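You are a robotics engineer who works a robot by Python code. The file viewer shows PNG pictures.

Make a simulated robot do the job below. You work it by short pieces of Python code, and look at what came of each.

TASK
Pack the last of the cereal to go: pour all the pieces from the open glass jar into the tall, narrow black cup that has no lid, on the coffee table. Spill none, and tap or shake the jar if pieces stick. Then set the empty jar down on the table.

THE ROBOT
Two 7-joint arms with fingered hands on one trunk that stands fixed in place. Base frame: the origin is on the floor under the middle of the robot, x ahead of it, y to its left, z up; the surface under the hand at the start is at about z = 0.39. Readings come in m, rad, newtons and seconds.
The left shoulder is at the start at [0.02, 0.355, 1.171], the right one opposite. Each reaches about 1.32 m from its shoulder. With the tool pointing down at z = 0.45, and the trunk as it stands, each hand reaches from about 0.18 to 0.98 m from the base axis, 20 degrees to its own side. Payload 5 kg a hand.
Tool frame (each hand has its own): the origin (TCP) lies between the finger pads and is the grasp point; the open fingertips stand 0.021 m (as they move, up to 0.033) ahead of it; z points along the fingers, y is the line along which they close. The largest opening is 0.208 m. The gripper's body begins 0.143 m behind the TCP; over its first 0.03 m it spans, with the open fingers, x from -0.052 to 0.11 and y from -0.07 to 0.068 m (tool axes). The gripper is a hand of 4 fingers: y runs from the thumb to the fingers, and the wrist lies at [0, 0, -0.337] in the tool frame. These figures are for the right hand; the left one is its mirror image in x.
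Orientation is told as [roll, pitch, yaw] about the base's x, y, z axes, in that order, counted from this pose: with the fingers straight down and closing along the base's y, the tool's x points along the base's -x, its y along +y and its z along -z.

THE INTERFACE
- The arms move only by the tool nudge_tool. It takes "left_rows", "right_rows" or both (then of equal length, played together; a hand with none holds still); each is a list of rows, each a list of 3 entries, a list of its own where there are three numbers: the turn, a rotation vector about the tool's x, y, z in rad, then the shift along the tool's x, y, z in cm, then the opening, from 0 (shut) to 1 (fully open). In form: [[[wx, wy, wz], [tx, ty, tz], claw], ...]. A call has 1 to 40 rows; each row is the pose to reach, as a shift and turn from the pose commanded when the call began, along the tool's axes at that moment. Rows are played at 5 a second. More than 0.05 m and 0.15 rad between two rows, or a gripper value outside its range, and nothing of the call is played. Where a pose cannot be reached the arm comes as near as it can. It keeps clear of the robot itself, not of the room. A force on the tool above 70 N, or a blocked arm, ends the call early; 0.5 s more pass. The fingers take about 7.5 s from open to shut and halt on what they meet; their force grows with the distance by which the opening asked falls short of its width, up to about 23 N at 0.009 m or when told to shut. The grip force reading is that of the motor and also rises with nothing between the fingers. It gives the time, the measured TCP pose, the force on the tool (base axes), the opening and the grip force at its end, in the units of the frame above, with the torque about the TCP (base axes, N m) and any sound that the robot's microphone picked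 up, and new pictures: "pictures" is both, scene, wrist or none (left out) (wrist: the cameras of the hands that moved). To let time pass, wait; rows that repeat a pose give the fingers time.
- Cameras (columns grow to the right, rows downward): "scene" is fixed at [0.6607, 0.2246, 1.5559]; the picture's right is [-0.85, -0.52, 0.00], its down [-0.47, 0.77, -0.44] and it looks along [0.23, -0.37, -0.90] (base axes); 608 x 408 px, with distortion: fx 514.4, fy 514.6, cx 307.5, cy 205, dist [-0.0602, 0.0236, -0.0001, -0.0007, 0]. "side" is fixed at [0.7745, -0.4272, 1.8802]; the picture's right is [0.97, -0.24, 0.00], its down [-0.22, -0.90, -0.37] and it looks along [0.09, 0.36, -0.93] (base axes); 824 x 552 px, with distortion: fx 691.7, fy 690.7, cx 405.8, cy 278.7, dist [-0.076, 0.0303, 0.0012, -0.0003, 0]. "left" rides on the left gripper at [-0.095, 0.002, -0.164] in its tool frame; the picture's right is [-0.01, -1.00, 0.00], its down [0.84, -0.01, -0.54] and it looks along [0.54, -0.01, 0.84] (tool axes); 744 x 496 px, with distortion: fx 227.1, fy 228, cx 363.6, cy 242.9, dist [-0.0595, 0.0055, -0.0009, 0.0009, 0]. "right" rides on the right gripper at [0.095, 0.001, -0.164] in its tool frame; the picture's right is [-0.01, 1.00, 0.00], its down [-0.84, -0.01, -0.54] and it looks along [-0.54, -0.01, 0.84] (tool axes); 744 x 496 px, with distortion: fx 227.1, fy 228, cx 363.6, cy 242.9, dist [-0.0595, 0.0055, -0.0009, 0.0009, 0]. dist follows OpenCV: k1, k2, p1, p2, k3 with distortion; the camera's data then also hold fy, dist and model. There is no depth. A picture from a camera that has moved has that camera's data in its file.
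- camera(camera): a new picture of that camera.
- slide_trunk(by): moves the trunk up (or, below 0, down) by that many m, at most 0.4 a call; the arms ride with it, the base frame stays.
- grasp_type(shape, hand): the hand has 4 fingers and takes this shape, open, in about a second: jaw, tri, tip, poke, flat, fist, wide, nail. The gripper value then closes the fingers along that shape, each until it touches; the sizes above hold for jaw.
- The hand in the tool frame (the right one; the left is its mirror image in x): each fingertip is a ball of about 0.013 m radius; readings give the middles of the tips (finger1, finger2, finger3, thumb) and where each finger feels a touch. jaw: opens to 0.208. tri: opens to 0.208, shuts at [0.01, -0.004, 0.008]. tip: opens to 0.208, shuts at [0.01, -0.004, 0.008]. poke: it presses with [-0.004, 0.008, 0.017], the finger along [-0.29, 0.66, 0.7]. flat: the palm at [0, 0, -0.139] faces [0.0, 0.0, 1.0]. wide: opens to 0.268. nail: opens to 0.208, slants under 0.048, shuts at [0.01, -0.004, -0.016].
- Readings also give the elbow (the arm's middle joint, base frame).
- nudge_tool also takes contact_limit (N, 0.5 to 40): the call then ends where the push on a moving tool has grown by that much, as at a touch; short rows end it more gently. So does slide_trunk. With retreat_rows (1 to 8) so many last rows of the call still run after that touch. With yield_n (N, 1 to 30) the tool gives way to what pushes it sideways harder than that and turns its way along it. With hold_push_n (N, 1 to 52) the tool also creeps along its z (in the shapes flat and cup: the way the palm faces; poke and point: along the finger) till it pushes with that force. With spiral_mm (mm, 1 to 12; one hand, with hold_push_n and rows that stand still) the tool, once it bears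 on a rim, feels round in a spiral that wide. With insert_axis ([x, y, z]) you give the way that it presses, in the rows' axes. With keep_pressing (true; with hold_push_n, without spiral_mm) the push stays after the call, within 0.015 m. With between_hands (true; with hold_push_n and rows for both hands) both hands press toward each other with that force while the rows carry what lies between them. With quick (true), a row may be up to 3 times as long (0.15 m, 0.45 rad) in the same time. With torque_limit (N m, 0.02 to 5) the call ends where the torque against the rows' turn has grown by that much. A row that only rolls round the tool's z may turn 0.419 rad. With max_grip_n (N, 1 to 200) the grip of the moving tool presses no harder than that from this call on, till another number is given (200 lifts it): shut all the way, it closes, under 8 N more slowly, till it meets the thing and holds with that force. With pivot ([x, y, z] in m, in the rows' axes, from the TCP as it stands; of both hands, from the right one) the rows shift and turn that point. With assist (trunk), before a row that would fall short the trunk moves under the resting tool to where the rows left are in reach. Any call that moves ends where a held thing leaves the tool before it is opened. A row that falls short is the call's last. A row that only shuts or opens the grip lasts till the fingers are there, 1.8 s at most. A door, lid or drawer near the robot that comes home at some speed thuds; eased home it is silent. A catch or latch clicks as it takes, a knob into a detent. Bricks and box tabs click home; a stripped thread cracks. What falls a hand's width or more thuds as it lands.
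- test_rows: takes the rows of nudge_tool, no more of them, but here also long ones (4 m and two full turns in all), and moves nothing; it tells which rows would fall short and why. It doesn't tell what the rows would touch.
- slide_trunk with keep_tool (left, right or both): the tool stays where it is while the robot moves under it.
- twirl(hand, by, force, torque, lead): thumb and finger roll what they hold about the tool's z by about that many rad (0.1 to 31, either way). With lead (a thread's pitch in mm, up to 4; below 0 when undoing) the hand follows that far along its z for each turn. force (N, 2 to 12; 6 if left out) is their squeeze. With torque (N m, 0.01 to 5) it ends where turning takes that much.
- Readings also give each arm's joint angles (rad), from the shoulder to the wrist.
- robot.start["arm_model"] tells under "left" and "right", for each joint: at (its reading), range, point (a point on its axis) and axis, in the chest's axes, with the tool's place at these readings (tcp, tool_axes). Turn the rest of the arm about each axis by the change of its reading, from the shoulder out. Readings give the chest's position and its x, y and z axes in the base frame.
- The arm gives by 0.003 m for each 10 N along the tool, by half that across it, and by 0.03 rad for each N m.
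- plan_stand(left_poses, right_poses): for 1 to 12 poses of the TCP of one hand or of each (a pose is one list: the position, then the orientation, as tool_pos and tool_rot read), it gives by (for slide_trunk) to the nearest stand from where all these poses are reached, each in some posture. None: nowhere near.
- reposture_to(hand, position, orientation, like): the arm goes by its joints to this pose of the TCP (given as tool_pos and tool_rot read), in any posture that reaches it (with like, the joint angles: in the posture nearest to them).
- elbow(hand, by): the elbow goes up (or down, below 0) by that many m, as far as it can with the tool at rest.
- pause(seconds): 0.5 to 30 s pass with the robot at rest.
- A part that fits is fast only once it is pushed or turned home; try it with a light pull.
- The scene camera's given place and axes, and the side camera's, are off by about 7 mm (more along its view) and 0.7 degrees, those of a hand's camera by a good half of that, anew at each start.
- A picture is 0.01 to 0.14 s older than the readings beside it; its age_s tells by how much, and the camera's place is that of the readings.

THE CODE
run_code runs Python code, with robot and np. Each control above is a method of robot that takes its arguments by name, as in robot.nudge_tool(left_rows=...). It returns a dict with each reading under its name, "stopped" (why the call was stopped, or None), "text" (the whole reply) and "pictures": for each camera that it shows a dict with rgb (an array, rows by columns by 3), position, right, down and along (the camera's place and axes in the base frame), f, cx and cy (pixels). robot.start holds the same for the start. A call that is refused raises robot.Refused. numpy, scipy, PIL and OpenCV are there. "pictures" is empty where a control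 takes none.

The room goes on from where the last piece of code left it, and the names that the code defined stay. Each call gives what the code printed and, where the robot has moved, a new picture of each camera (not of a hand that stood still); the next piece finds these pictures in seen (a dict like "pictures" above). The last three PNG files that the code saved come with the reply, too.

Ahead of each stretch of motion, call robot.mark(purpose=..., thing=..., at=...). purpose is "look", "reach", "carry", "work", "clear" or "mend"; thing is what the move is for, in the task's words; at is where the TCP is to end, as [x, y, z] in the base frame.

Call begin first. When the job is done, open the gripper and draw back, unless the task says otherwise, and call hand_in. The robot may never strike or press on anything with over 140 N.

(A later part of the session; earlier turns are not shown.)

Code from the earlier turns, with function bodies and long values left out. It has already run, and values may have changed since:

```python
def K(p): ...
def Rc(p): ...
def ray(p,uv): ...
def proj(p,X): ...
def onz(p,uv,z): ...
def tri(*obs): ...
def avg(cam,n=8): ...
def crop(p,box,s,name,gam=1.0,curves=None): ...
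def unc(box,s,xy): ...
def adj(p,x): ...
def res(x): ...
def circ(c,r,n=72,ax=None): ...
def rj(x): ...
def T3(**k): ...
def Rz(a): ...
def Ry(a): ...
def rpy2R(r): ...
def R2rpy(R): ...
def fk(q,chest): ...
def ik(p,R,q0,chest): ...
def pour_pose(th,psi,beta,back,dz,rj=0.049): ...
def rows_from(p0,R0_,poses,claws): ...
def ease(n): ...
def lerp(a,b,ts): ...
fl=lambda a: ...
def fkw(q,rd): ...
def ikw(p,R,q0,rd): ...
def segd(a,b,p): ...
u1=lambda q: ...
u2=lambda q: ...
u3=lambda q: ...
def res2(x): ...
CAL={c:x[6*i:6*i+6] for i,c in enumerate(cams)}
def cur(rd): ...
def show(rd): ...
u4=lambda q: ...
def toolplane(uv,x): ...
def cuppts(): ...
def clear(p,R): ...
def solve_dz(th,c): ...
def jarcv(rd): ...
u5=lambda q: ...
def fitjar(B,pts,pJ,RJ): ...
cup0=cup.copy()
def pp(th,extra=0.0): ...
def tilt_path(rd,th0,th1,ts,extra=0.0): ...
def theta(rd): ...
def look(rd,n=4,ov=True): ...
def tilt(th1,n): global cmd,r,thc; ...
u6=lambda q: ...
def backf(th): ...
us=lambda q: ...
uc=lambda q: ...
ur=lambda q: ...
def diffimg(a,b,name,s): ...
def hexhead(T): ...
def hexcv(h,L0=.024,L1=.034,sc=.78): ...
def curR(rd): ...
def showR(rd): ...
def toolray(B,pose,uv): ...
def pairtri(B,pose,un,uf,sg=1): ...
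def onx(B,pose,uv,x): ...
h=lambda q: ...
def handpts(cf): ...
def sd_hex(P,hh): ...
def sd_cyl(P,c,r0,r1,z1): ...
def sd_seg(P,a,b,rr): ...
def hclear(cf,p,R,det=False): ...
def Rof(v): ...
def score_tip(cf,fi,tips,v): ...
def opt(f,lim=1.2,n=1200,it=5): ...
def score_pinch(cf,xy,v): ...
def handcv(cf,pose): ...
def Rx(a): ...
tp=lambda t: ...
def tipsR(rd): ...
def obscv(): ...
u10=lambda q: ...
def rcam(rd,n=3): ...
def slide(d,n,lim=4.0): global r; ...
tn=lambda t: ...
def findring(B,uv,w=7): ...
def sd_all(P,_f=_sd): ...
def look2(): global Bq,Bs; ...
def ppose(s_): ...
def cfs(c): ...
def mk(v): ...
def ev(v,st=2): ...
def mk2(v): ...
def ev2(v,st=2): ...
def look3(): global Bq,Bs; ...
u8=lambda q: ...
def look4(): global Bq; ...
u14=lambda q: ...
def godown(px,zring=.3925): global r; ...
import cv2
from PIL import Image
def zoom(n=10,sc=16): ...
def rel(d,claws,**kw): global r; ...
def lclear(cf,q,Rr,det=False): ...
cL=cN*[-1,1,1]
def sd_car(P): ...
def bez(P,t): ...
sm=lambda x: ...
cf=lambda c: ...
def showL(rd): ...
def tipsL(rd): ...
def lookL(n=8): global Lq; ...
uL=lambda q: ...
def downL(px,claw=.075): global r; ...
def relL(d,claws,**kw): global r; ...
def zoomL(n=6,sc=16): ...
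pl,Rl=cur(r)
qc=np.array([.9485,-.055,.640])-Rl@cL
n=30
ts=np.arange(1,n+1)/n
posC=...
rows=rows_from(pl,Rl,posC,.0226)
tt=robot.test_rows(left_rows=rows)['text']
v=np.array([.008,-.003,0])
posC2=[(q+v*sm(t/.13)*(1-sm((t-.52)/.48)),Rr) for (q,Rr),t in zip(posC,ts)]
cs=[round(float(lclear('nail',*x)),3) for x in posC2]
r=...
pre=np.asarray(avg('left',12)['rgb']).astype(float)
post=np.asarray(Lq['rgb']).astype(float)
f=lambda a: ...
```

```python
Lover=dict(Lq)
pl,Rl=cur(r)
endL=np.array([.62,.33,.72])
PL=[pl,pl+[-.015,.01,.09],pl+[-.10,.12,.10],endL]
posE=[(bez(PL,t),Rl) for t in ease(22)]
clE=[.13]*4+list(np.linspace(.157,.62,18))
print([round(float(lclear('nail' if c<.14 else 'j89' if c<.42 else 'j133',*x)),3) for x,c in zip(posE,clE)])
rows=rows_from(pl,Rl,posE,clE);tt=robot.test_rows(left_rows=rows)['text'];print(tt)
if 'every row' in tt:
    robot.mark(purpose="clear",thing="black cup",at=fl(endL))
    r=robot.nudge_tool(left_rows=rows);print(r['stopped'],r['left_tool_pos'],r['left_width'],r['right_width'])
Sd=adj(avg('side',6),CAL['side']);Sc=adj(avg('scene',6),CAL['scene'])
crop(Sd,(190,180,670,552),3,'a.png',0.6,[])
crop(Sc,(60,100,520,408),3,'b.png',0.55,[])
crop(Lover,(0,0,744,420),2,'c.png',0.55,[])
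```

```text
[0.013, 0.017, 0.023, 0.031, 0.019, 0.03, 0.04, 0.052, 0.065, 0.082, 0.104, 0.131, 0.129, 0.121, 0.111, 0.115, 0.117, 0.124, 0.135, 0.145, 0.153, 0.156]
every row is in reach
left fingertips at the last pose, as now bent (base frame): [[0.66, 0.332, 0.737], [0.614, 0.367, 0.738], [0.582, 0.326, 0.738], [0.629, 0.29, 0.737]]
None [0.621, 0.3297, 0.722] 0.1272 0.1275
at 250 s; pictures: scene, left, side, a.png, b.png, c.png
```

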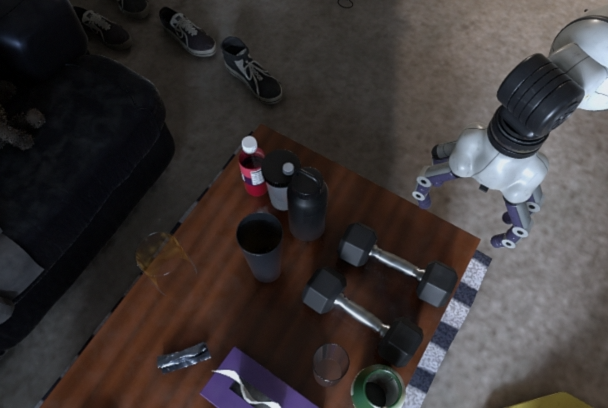

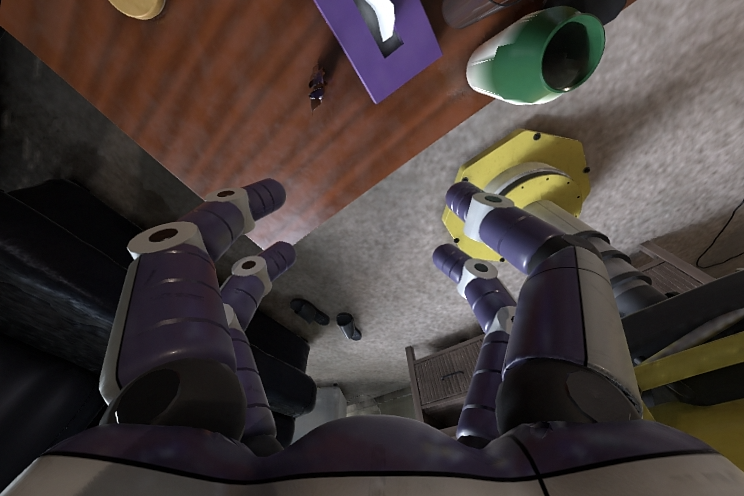

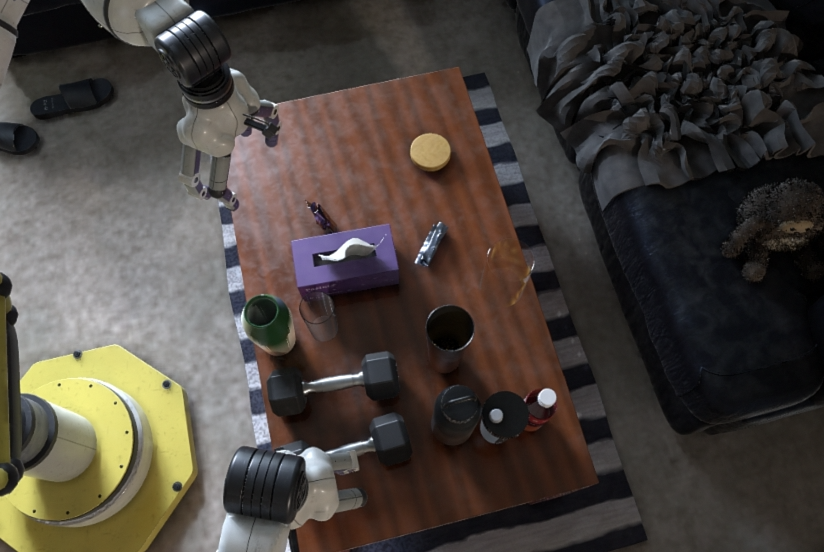

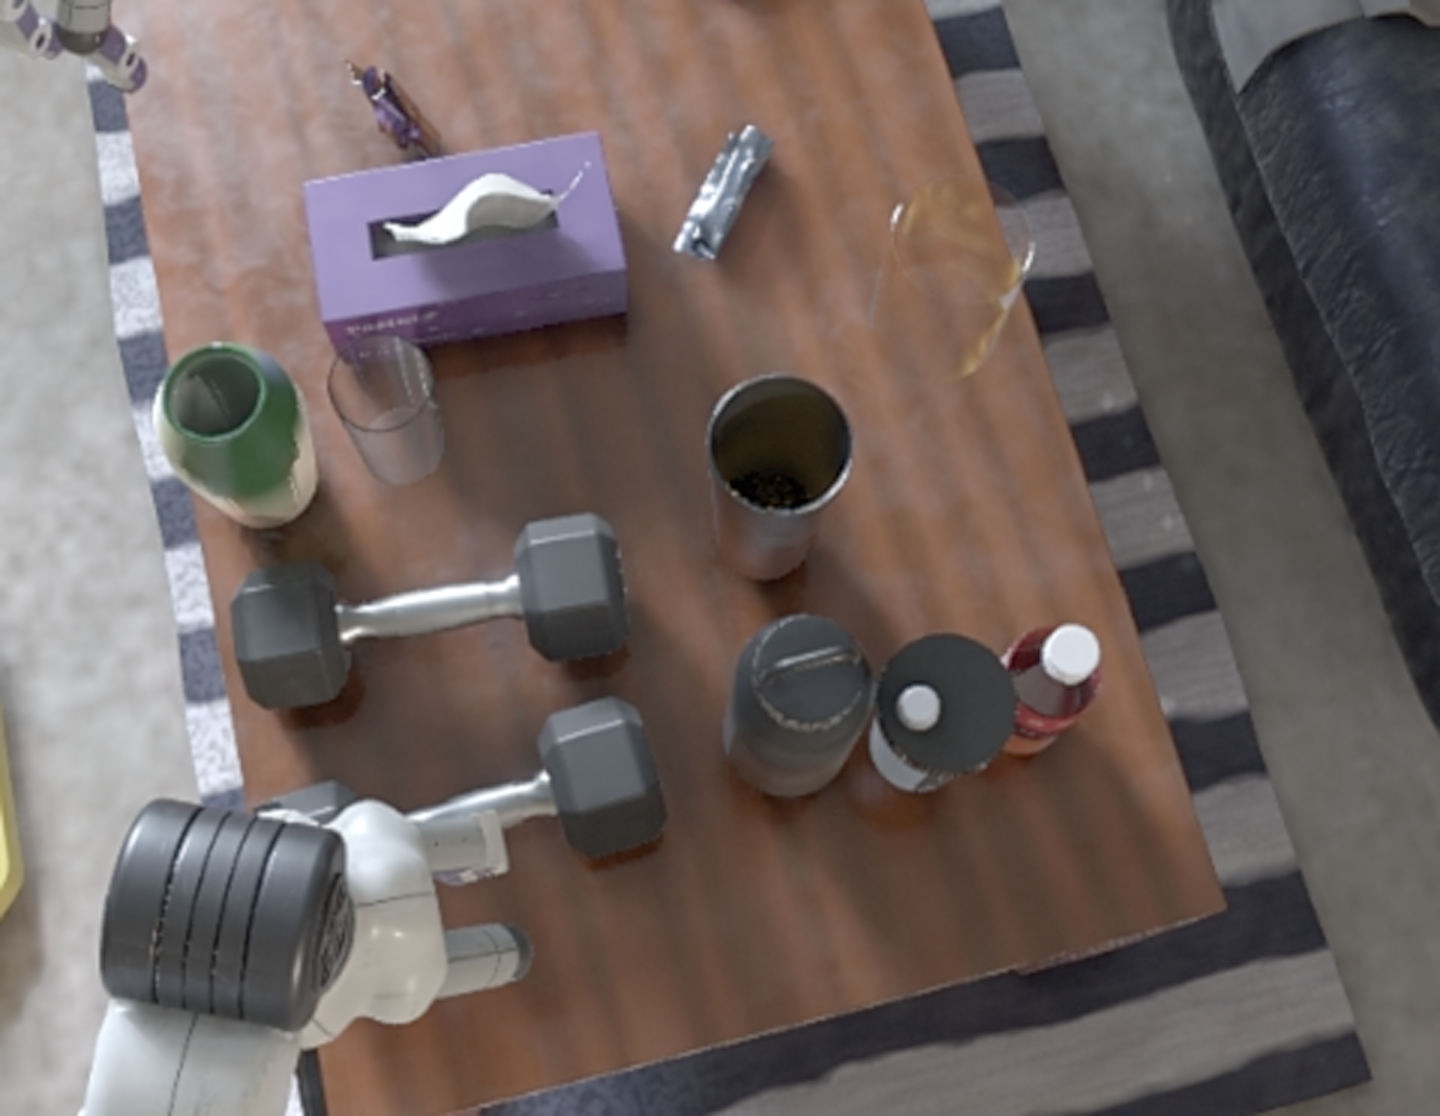

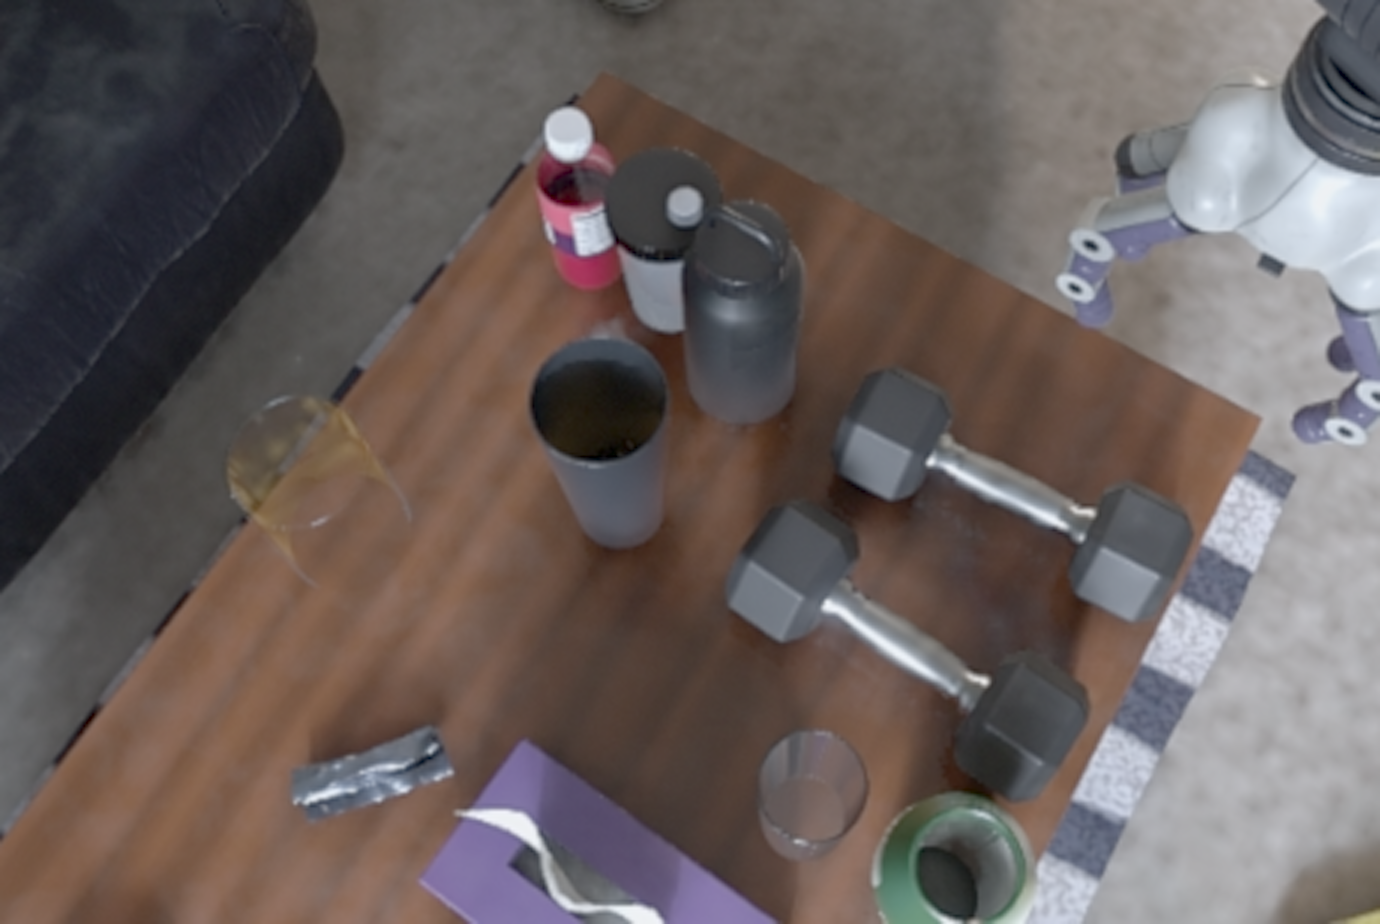

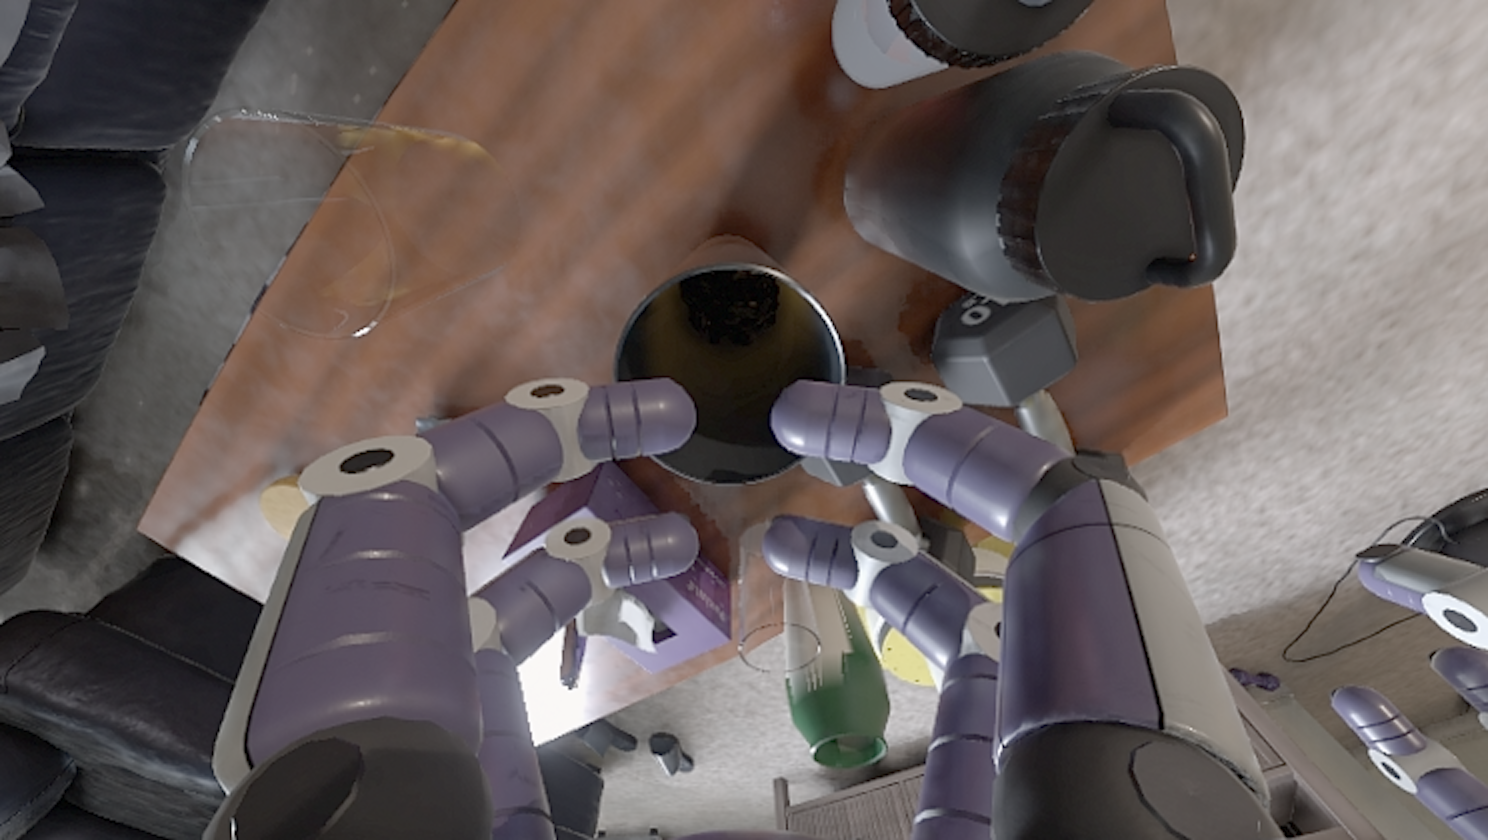

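```python
out=[]
for k,now in (('side',Sd),('scene',Sc)):
    a=np.asarray(robot.start['pictures'][k]['rgb']).astype(float);b=np.asarray(now['rgb']).astype(float)
    b=b*np.median(a)/np.median(b)
    d=np.clip(128+3*cv2.GaussianBlur(b-a,(0,0),.8),0,255).astype(np.uint8)
    Image.fromarray(cv2.resize(d,None,fx=2,fy=2,interpolation=cv2.INTER_CUBIC)).save('a.png' if k=='side' else 'b.png')
```

```text
at 250 s; pictures: a.png, b.png
```

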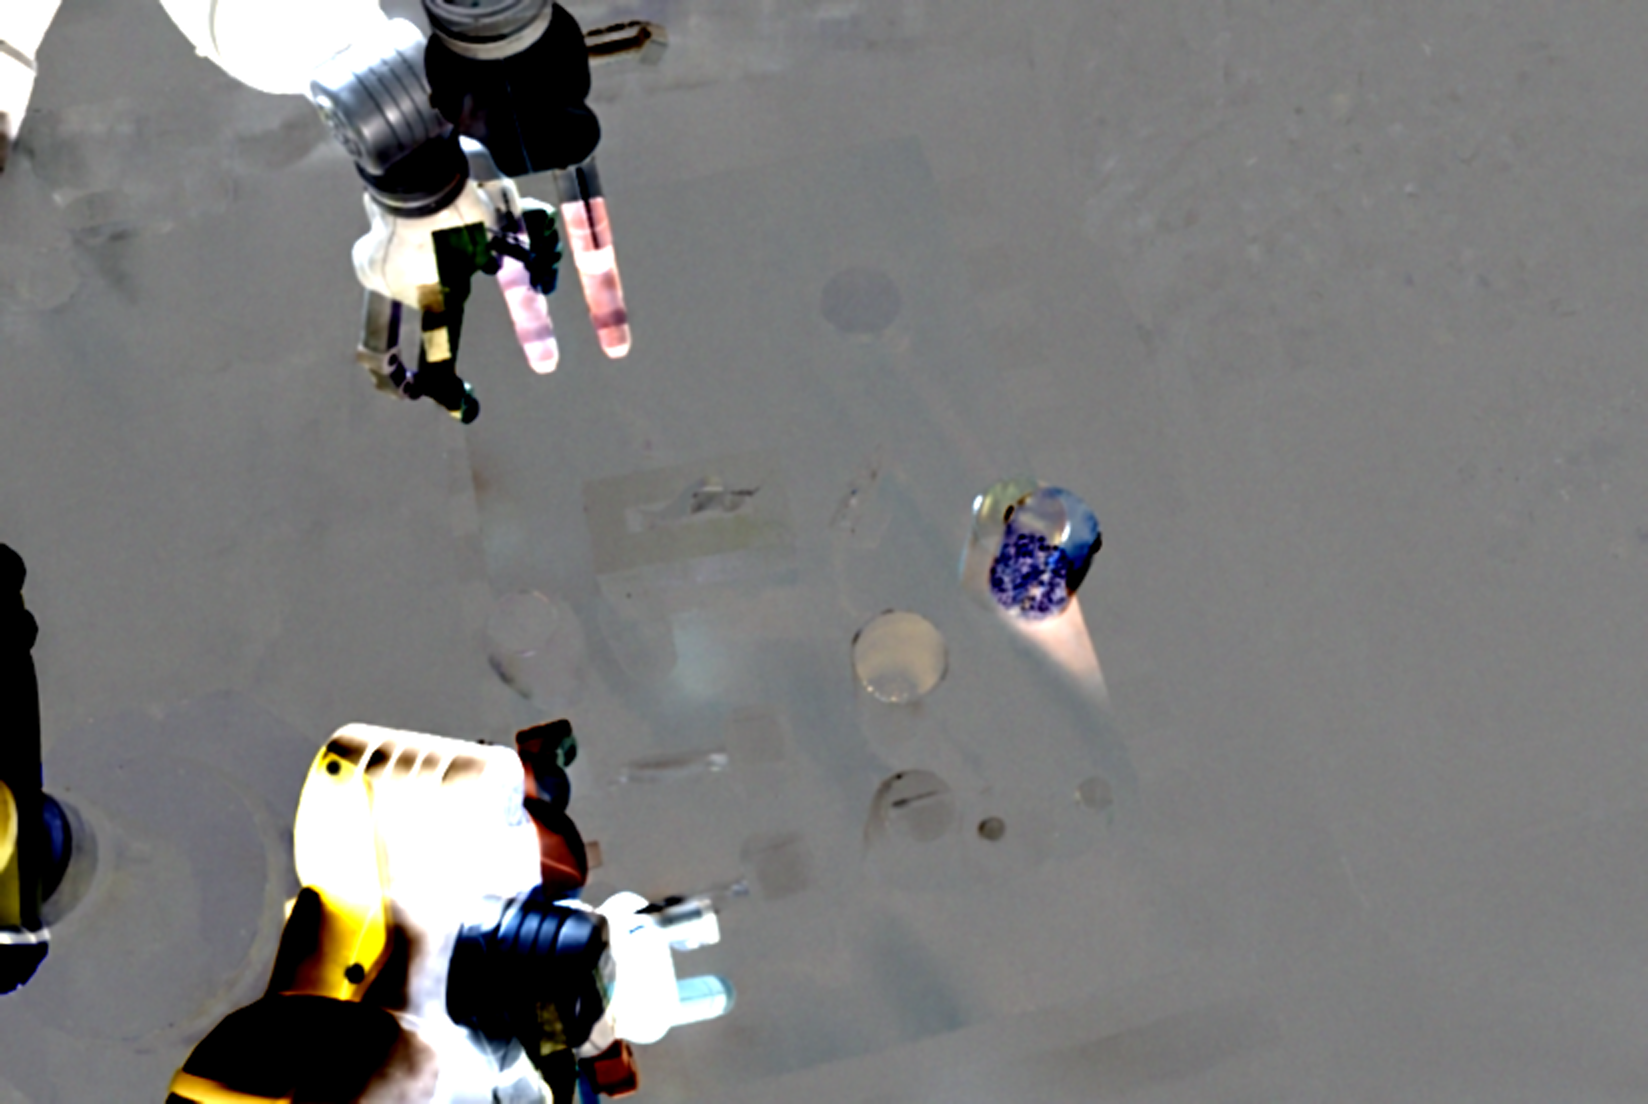

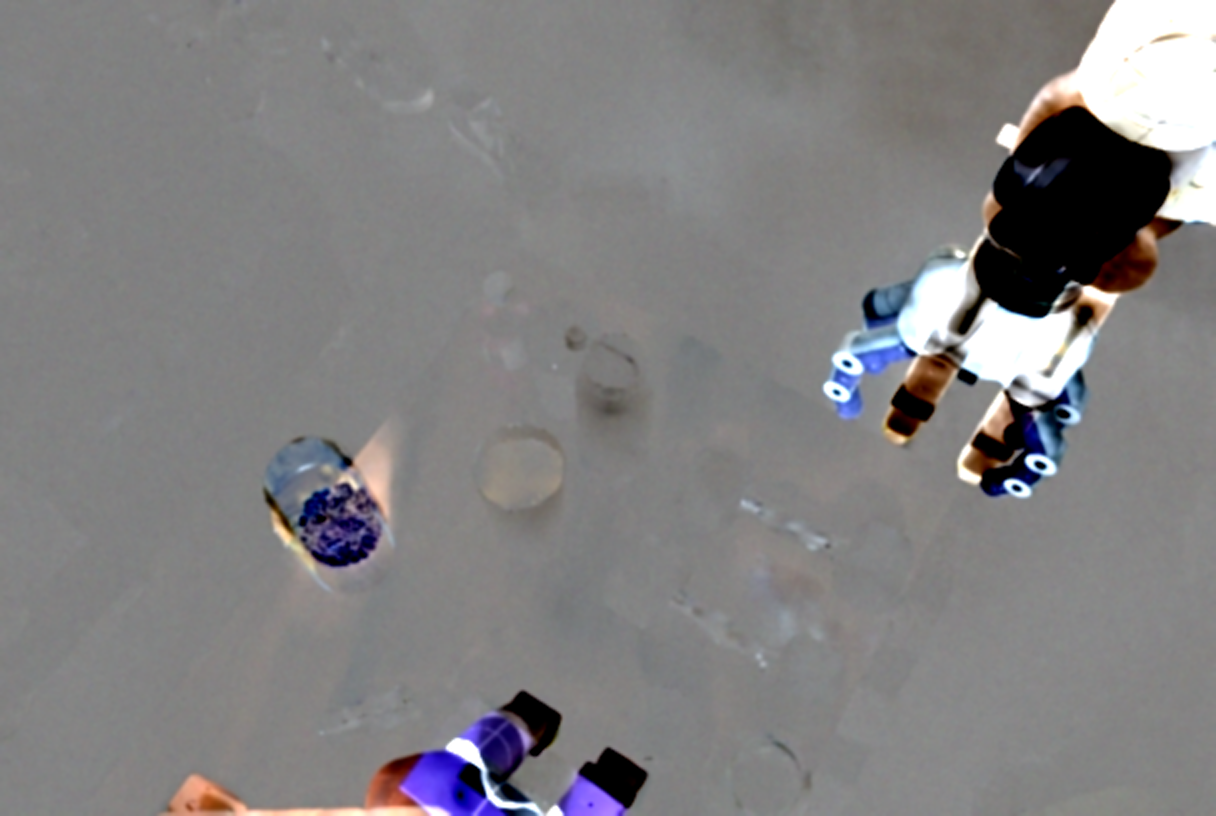

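Request:
hand_in()

```text
Handed in.
```

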